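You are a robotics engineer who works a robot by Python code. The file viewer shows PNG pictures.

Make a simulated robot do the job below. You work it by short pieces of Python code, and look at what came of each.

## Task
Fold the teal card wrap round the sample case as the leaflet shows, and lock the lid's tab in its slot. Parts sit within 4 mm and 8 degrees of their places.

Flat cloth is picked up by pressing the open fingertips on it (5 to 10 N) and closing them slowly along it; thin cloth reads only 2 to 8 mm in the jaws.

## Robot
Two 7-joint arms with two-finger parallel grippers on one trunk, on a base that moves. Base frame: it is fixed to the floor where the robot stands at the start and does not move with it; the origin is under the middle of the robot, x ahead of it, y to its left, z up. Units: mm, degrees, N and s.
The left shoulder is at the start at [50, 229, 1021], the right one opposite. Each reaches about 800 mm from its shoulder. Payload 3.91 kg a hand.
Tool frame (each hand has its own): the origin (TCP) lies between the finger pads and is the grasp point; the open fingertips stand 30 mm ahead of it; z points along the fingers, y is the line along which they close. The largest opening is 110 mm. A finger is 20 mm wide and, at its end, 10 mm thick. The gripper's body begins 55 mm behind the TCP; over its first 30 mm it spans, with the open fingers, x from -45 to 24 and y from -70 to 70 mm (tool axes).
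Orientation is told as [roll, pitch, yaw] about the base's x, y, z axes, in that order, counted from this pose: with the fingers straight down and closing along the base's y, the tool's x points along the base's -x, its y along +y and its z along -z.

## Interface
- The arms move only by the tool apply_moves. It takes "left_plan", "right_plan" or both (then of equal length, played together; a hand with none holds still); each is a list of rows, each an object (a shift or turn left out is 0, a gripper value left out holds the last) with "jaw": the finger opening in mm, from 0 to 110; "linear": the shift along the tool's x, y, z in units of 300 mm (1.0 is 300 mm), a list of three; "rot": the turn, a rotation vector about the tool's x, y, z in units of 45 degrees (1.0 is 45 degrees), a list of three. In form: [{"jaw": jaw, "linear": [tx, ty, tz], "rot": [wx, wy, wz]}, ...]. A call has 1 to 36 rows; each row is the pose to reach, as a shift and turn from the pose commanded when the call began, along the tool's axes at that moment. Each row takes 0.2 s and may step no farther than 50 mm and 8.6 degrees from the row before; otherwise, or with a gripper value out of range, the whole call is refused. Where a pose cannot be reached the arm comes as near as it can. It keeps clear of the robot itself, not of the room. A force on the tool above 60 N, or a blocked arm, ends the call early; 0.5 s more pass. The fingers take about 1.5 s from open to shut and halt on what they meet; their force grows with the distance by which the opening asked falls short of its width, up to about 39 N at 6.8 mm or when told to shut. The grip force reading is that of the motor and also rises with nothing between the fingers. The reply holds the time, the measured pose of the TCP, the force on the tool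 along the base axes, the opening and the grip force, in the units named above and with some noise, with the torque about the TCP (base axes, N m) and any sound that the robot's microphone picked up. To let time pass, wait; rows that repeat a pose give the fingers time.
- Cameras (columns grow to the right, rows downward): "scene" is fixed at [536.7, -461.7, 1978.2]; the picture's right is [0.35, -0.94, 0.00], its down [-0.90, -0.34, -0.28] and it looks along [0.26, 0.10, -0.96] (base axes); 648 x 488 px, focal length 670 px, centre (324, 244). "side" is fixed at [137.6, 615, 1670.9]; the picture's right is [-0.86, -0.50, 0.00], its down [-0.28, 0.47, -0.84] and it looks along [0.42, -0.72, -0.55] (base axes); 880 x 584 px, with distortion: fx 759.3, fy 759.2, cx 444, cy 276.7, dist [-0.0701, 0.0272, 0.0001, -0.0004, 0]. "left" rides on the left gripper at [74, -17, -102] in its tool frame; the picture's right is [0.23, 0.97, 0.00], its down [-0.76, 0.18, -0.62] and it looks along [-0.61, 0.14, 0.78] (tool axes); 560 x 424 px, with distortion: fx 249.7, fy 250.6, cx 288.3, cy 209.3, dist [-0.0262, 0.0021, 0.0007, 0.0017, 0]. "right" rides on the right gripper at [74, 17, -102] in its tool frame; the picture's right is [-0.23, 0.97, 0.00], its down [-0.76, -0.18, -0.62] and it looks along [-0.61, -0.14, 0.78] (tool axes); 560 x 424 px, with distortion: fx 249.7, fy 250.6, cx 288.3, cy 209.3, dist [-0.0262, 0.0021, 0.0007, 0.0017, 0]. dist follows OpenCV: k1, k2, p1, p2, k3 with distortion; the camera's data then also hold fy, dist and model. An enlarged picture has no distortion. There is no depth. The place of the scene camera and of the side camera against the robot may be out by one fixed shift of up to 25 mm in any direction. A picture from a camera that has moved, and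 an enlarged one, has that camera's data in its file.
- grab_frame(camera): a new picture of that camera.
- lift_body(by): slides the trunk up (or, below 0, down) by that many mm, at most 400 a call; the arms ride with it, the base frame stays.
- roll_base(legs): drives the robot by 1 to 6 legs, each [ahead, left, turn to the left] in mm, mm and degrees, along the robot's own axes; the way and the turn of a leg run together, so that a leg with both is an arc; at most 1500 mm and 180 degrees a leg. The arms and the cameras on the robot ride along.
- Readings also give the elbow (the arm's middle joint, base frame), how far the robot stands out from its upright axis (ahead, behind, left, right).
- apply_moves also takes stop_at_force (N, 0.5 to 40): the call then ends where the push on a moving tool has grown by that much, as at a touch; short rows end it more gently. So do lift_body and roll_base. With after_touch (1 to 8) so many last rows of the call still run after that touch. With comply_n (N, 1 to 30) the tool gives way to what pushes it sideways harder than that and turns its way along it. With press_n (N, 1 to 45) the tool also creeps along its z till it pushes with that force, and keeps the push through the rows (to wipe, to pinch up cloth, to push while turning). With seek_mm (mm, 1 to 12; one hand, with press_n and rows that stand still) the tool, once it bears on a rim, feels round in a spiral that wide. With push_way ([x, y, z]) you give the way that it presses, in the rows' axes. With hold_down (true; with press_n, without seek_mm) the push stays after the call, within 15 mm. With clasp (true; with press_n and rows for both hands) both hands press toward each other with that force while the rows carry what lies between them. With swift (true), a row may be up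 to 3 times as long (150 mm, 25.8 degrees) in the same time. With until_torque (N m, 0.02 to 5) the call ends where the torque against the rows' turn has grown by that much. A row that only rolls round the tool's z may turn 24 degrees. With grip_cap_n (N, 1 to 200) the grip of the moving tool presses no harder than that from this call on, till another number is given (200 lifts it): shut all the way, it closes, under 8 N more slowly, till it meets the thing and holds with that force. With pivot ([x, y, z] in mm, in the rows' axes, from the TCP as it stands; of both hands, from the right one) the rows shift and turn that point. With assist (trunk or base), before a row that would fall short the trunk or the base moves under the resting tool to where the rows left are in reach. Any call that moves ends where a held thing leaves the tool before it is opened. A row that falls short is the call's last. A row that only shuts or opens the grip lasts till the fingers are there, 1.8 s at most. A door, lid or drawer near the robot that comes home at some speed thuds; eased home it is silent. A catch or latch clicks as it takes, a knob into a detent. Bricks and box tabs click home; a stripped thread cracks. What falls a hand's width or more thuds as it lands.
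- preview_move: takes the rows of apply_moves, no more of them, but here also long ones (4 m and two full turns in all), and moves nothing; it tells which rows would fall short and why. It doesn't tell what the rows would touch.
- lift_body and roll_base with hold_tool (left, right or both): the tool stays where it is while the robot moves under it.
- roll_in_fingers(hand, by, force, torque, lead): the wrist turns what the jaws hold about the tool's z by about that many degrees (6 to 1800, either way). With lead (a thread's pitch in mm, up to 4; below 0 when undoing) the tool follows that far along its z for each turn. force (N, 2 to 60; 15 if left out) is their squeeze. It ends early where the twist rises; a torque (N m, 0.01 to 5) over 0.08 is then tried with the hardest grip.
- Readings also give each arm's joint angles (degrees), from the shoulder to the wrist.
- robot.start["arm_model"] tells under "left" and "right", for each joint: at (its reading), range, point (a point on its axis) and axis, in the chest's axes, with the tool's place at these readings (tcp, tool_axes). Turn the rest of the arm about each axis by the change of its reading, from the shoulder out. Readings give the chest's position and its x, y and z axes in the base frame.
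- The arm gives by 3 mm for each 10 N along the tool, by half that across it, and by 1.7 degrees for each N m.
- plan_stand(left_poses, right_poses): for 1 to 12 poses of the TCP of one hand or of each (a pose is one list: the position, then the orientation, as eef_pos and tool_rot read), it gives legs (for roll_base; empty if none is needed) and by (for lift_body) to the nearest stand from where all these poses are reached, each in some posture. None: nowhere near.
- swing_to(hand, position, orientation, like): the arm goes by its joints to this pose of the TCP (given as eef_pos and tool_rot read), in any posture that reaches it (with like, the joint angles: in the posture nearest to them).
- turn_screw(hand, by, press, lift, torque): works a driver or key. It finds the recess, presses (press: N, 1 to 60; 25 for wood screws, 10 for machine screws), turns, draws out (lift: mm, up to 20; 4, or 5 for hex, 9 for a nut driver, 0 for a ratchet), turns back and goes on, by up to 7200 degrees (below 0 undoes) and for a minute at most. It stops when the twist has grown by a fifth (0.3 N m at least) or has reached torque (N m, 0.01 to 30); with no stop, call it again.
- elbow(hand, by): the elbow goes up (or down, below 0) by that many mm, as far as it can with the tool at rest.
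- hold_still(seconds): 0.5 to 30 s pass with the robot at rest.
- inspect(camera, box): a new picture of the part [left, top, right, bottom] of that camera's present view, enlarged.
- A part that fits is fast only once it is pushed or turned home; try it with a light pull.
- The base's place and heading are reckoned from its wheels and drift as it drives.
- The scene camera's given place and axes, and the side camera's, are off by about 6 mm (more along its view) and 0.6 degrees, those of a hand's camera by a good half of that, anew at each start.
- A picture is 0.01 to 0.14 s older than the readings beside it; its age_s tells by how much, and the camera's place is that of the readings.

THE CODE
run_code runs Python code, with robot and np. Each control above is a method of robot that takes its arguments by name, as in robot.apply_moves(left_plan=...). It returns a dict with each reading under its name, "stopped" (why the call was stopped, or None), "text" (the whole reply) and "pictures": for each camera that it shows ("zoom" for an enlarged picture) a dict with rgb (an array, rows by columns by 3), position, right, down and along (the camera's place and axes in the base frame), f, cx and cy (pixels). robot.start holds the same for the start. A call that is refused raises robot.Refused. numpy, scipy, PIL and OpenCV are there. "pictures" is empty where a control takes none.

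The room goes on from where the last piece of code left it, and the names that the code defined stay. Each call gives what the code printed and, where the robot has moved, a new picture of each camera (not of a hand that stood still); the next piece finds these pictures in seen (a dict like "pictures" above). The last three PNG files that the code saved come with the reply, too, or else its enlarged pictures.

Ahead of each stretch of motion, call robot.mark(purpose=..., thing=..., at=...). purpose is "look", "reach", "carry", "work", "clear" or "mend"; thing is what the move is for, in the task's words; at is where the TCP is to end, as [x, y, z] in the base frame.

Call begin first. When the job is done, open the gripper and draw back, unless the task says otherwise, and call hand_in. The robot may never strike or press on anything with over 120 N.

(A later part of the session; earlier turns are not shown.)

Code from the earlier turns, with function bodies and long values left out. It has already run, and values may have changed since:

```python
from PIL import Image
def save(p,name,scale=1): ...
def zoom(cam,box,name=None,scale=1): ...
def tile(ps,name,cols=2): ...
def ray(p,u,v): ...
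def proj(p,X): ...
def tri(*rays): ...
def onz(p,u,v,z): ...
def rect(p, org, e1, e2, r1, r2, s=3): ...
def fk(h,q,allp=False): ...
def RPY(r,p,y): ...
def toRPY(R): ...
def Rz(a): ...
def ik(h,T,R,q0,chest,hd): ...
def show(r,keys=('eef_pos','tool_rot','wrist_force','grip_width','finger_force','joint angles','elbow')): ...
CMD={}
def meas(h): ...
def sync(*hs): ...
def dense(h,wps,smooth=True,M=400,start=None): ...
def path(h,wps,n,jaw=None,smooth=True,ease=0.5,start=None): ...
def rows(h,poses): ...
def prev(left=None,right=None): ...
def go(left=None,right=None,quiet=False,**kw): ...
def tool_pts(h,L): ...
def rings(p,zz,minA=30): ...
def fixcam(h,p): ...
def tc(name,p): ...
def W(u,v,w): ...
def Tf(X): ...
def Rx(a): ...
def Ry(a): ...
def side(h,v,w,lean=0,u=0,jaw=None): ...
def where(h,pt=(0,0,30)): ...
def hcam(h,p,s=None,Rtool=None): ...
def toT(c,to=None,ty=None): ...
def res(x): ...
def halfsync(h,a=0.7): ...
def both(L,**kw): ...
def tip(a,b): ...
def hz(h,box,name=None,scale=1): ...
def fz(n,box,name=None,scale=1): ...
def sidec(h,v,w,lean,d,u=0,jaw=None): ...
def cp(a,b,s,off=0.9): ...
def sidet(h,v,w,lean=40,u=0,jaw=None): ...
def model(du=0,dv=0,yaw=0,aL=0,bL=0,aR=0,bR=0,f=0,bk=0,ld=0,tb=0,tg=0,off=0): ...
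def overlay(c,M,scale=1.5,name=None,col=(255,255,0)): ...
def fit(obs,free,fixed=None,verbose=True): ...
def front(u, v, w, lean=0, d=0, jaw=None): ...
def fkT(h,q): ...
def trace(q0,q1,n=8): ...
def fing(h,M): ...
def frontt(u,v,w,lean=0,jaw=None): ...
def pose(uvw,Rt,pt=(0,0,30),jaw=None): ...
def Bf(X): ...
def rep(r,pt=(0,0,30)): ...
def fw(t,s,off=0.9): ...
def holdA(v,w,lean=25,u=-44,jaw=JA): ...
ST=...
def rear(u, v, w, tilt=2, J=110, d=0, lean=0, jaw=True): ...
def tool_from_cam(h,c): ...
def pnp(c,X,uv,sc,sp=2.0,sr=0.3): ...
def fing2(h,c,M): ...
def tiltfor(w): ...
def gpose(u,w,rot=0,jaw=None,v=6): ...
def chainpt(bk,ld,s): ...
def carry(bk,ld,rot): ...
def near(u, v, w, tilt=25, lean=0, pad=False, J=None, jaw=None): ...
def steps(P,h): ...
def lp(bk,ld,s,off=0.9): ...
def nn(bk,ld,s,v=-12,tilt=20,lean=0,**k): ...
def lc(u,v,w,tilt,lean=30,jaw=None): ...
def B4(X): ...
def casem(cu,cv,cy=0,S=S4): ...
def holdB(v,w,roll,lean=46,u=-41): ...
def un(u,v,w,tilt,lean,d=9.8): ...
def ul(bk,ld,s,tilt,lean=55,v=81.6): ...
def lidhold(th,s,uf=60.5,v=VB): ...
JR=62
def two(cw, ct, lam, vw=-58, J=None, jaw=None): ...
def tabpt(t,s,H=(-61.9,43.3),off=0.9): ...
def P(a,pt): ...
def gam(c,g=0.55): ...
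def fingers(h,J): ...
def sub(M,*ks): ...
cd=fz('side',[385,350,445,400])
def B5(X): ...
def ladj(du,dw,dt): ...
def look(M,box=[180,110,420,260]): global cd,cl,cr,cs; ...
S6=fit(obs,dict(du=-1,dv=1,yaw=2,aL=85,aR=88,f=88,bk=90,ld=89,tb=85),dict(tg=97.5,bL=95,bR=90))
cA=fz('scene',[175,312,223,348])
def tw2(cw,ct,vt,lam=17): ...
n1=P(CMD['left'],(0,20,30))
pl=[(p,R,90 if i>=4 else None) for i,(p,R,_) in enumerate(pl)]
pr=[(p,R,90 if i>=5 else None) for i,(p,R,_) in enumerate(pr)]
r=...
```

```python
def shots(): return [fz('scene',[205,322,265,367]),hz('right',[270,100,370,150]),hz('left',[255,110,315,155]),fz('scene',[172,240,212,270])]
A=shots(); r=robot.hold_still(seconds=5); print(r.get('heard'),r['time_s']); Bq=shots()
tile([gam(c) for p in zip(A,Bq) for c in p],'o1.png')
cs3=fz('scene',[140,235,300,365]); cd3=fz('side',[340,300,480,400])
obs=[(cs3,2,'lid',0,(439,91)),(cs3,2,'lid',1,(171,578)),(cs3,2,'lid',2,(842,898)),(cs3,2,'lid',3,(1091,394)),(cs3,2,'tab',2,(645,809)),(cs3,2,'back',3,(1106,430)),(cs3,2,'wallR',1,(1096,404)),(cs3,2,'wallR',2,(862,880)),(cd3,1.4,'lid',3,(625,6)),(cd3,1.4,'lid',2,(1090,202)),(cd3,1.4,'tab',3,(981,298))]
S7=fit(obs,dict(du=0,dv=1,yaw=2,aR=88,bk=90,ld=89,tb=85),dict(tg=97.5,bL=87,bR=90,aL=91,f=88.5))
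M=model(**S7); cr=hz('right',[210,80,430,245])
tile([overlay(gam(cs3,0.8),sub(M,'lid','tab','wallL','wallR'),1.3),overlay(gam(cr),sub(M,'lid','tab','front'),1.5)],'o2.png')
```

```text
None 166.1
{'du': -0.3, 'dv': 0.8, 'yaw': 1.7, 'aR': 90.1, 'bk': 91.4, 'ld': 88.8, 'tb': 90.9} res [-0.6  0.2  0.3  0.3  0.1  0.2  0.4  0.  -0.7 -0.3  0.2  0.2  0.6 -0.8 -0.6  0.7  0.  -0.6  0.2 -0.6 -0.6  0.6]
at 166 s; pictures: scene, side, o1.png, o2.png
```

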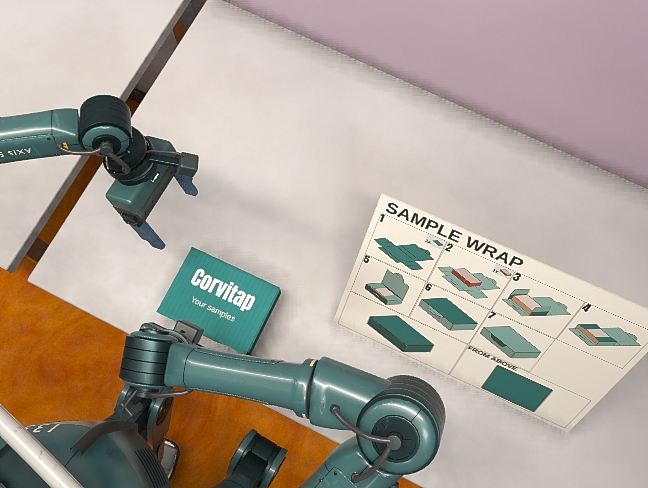

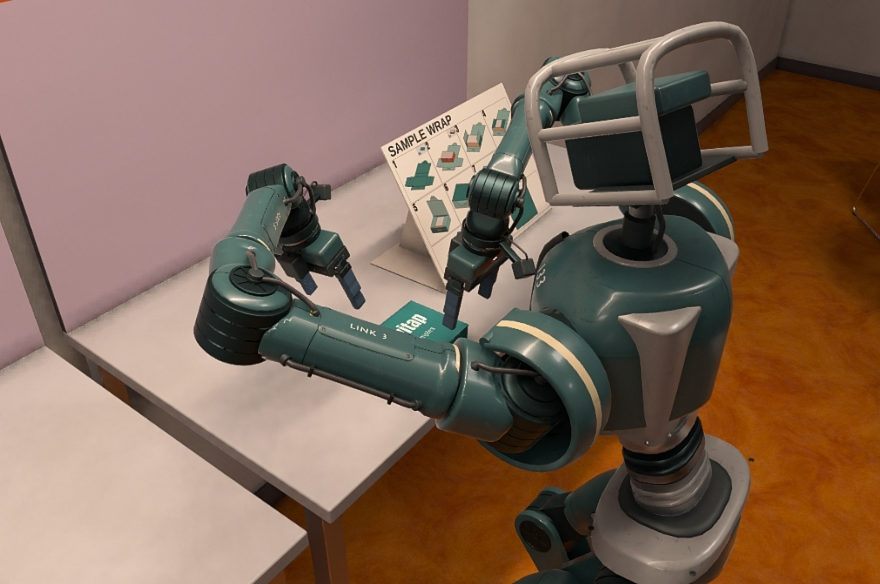

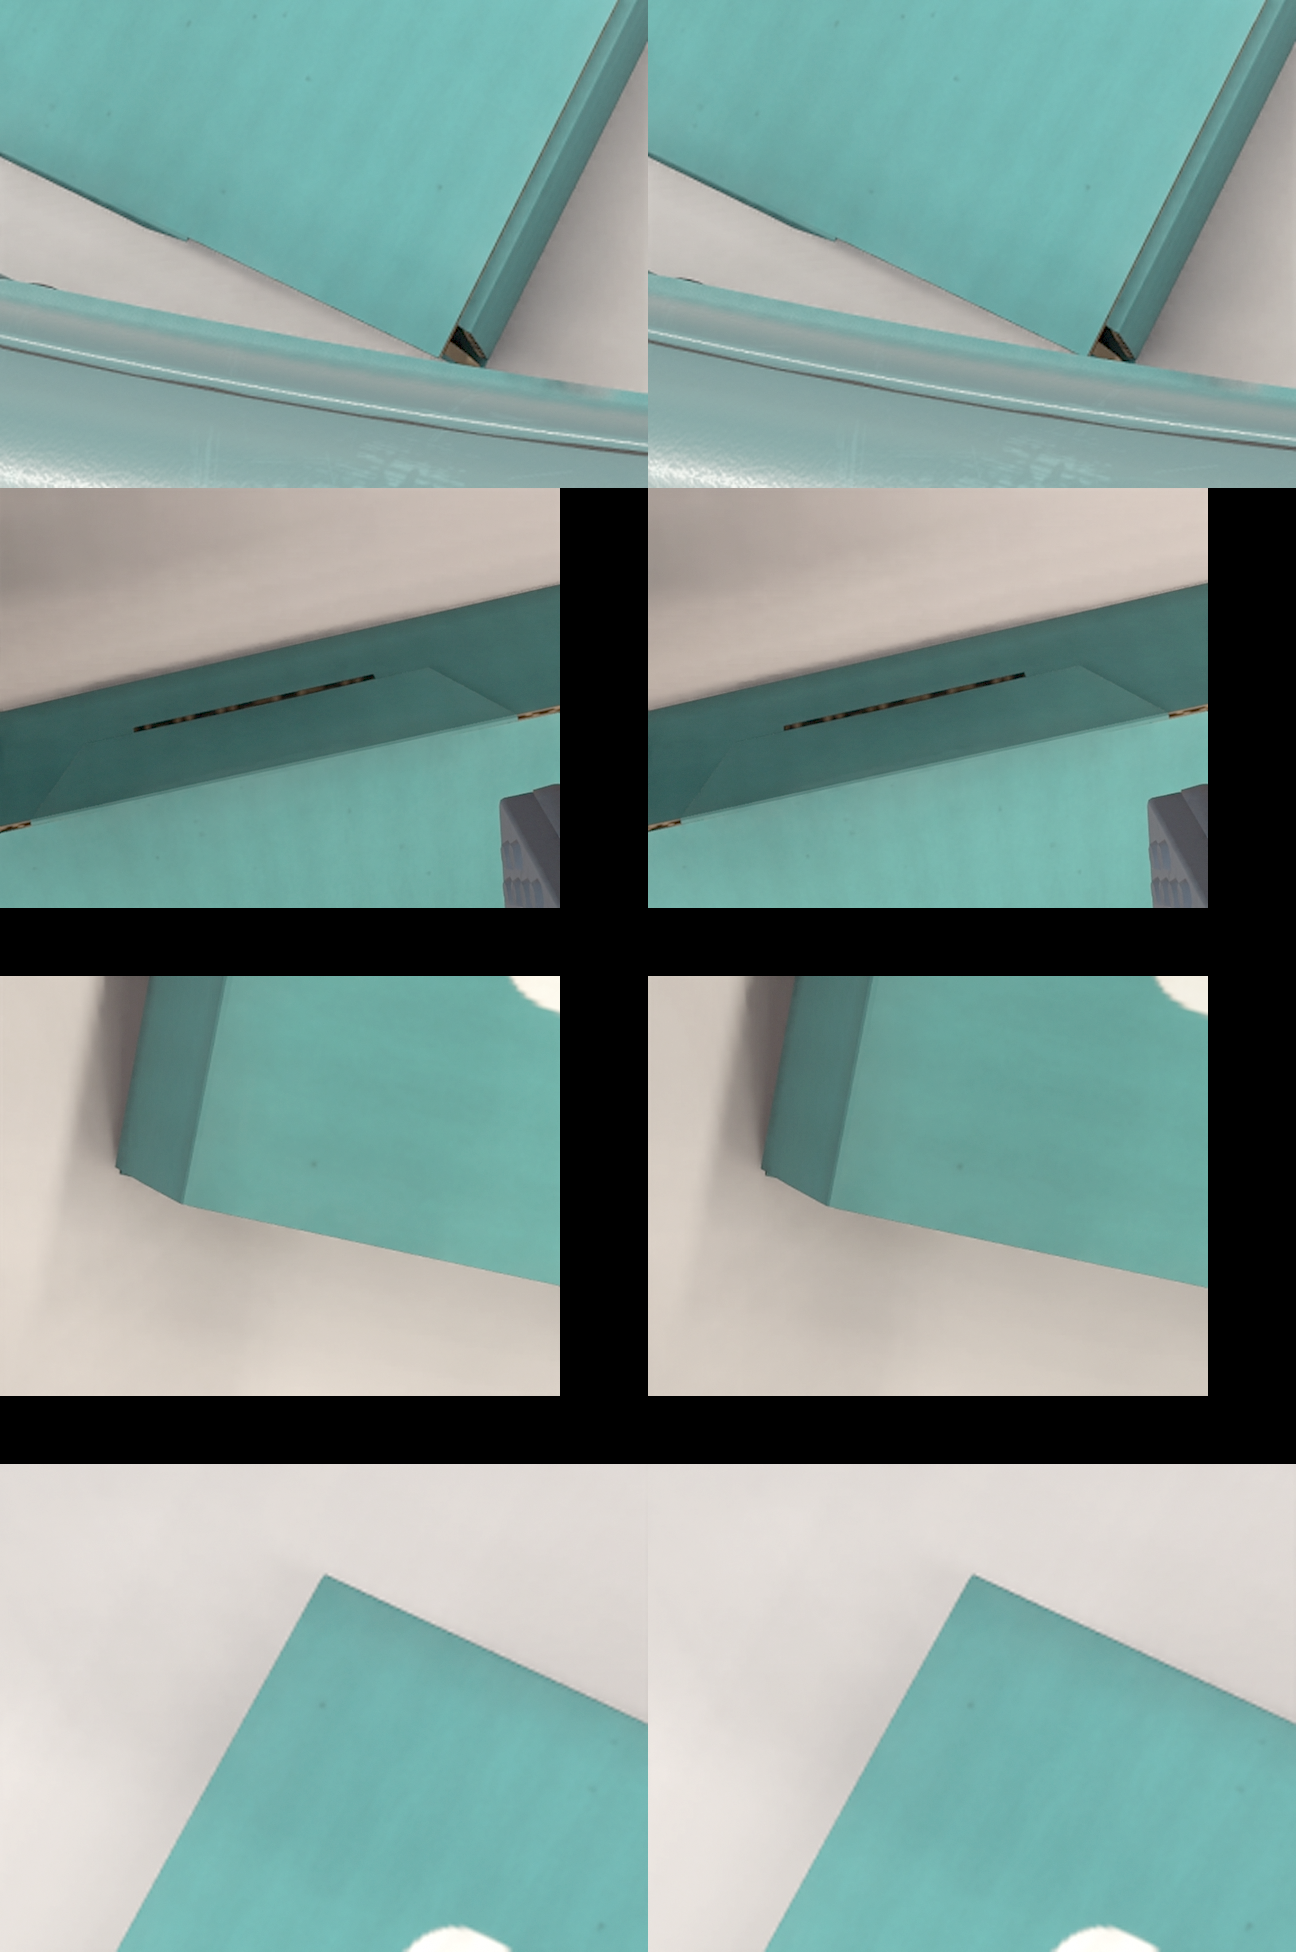

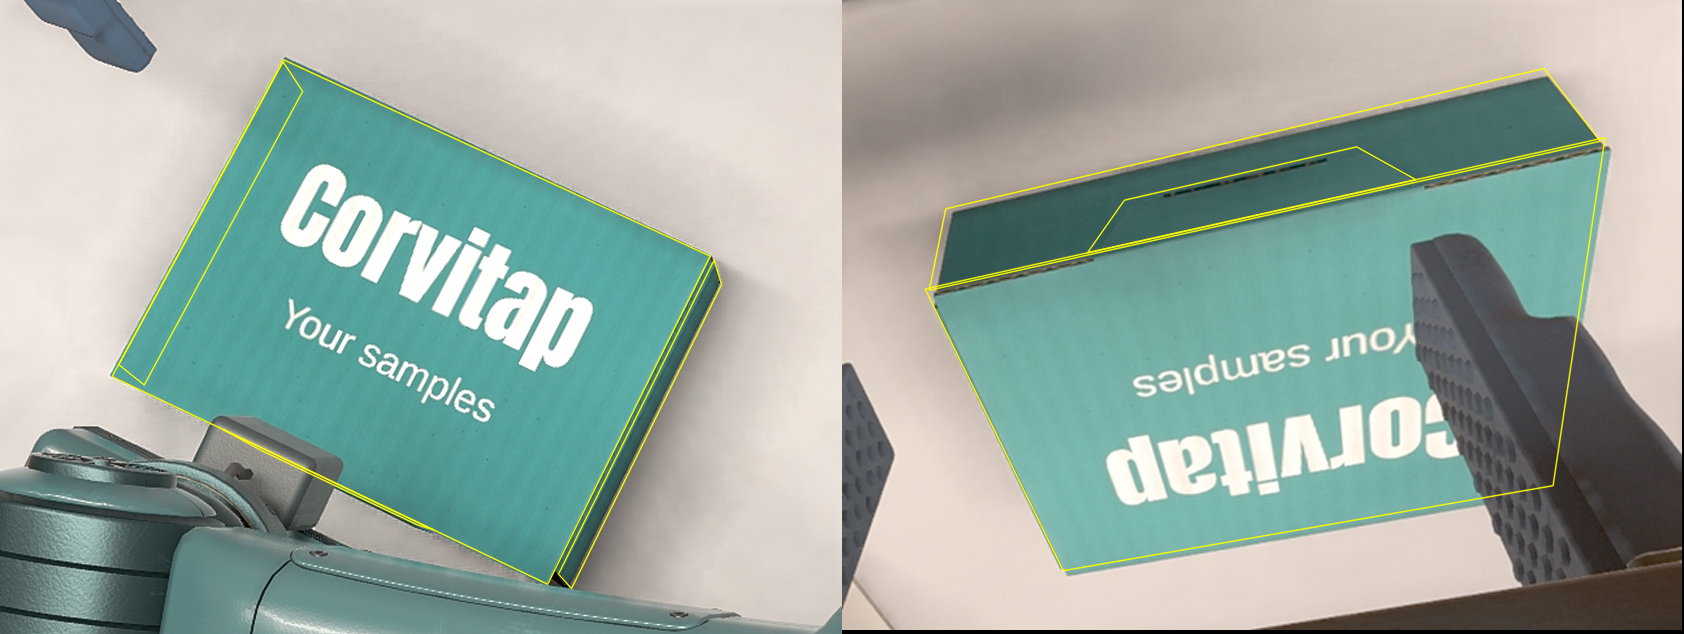

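```python
c1=hz('left',[262,124,282,139]); c2=hz('right',[385,92,420,126]); c3=fz('side',[345,365,435,410])
print(Bf(c1['position']),Bf(c2['position']))
tile([overlay(gam(c1,0.5),{},1.5),overlay(gam(c2,0.5),{},1.5),overlay(gam(c3),sub(M,'wallL'),1)],'o1.png')
```

```text
[103.   64.9 291.5] [-192.    -4.9  239.6]
at 166 s; pictures: o1.png
```

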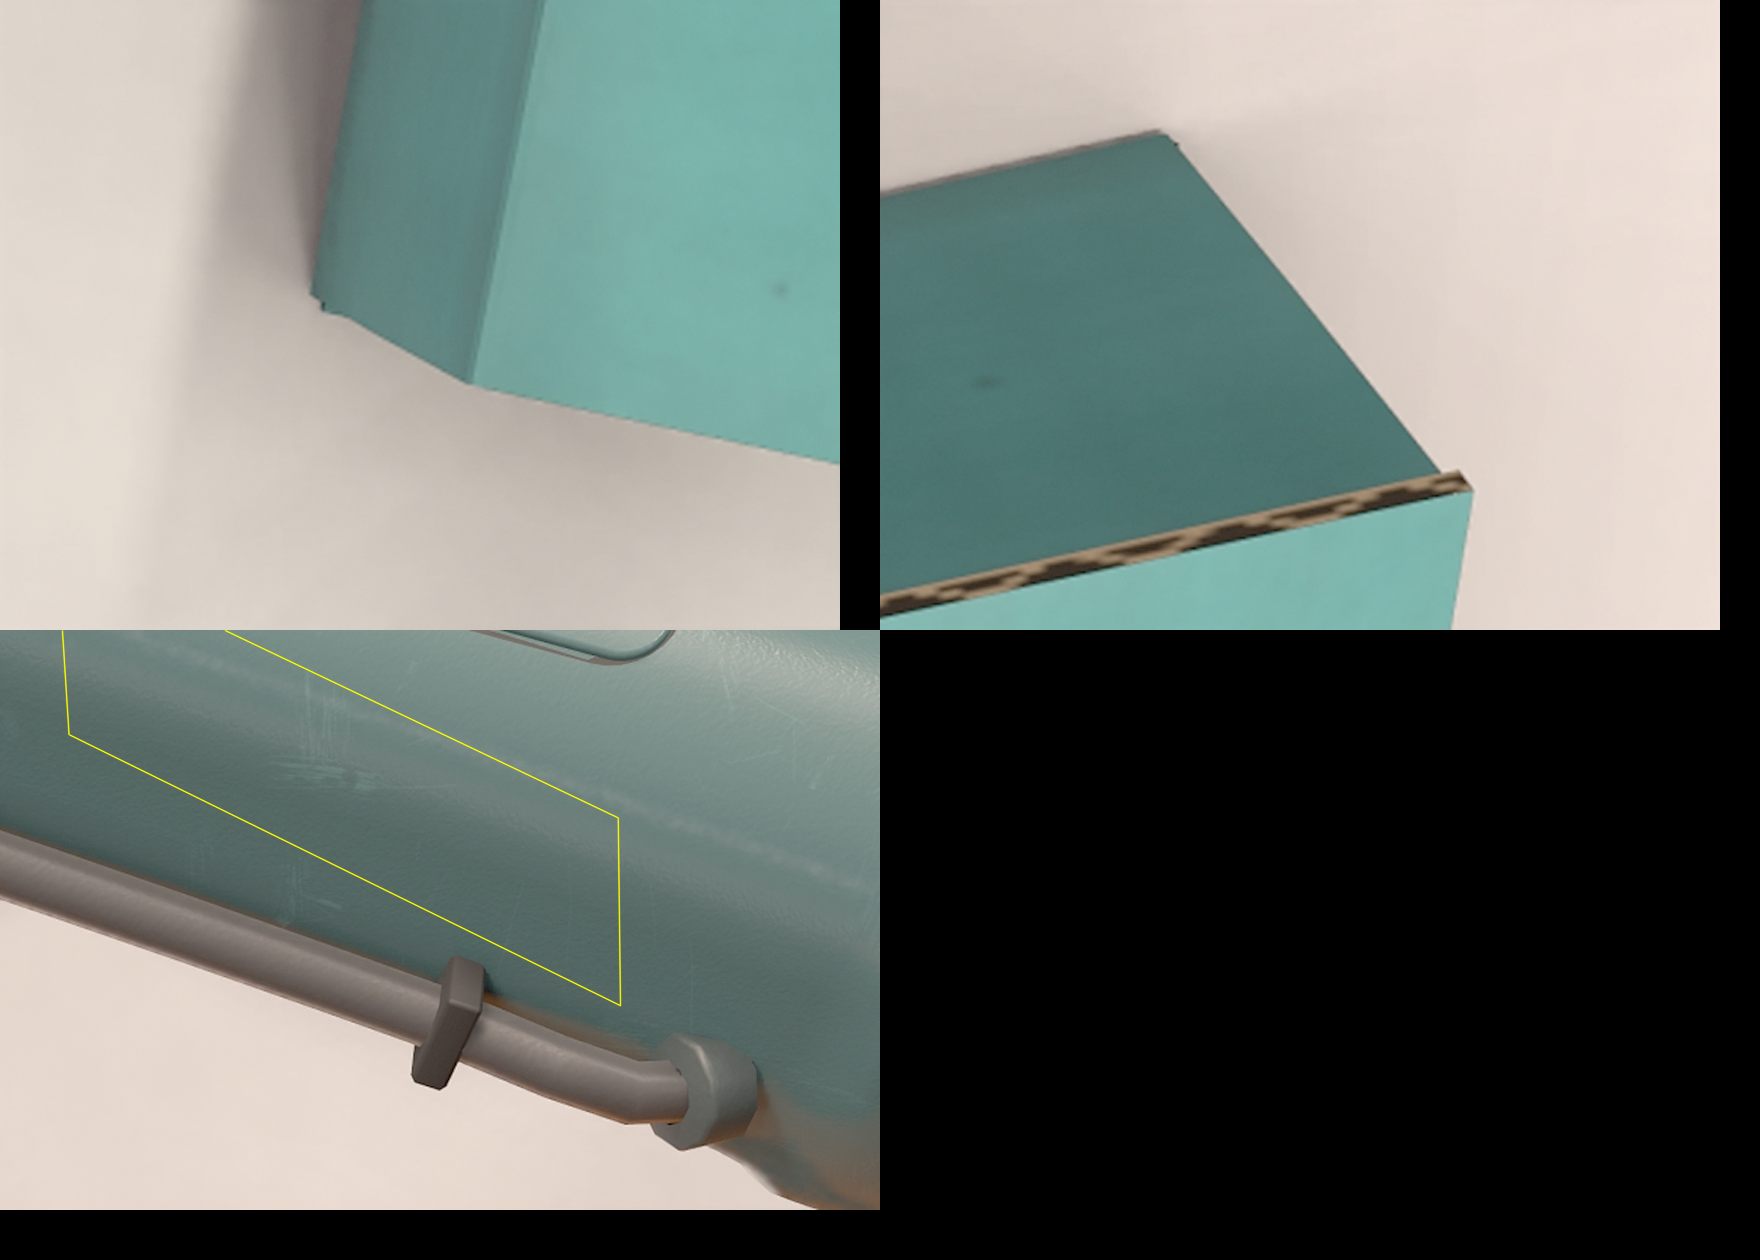

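```python
ims=[]
for a in (88,92,96):
    im=overlay(gam(cd),sub(model(**{**S6,'aL':a}),'wallL'),4)
    ims.append(im[380:1300,300:800])
ims.append(overlay(gam(cd),{},4)[380:1300,300:800])
Image.fromarray(np.hstack(ims)).save('o1.png')
```

```text
at 166 s; pictures: o1.png
```

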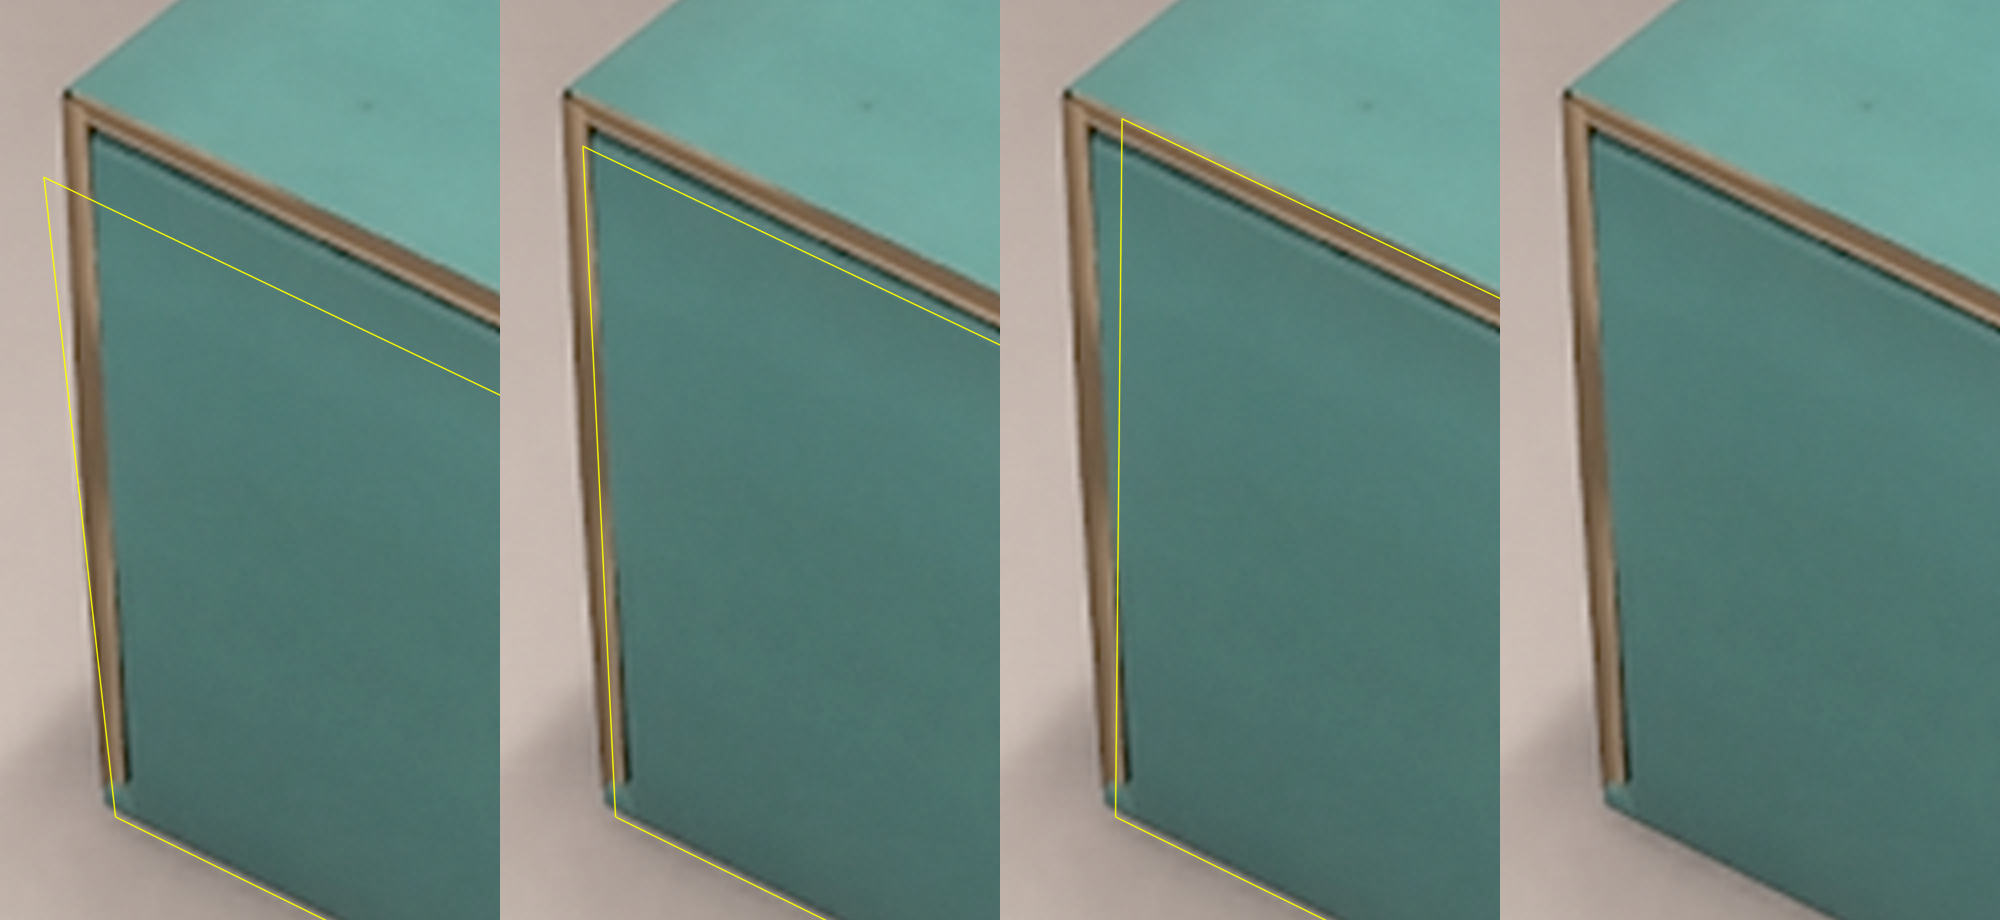

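Request:
hand_in()

```text
Handed in.
```

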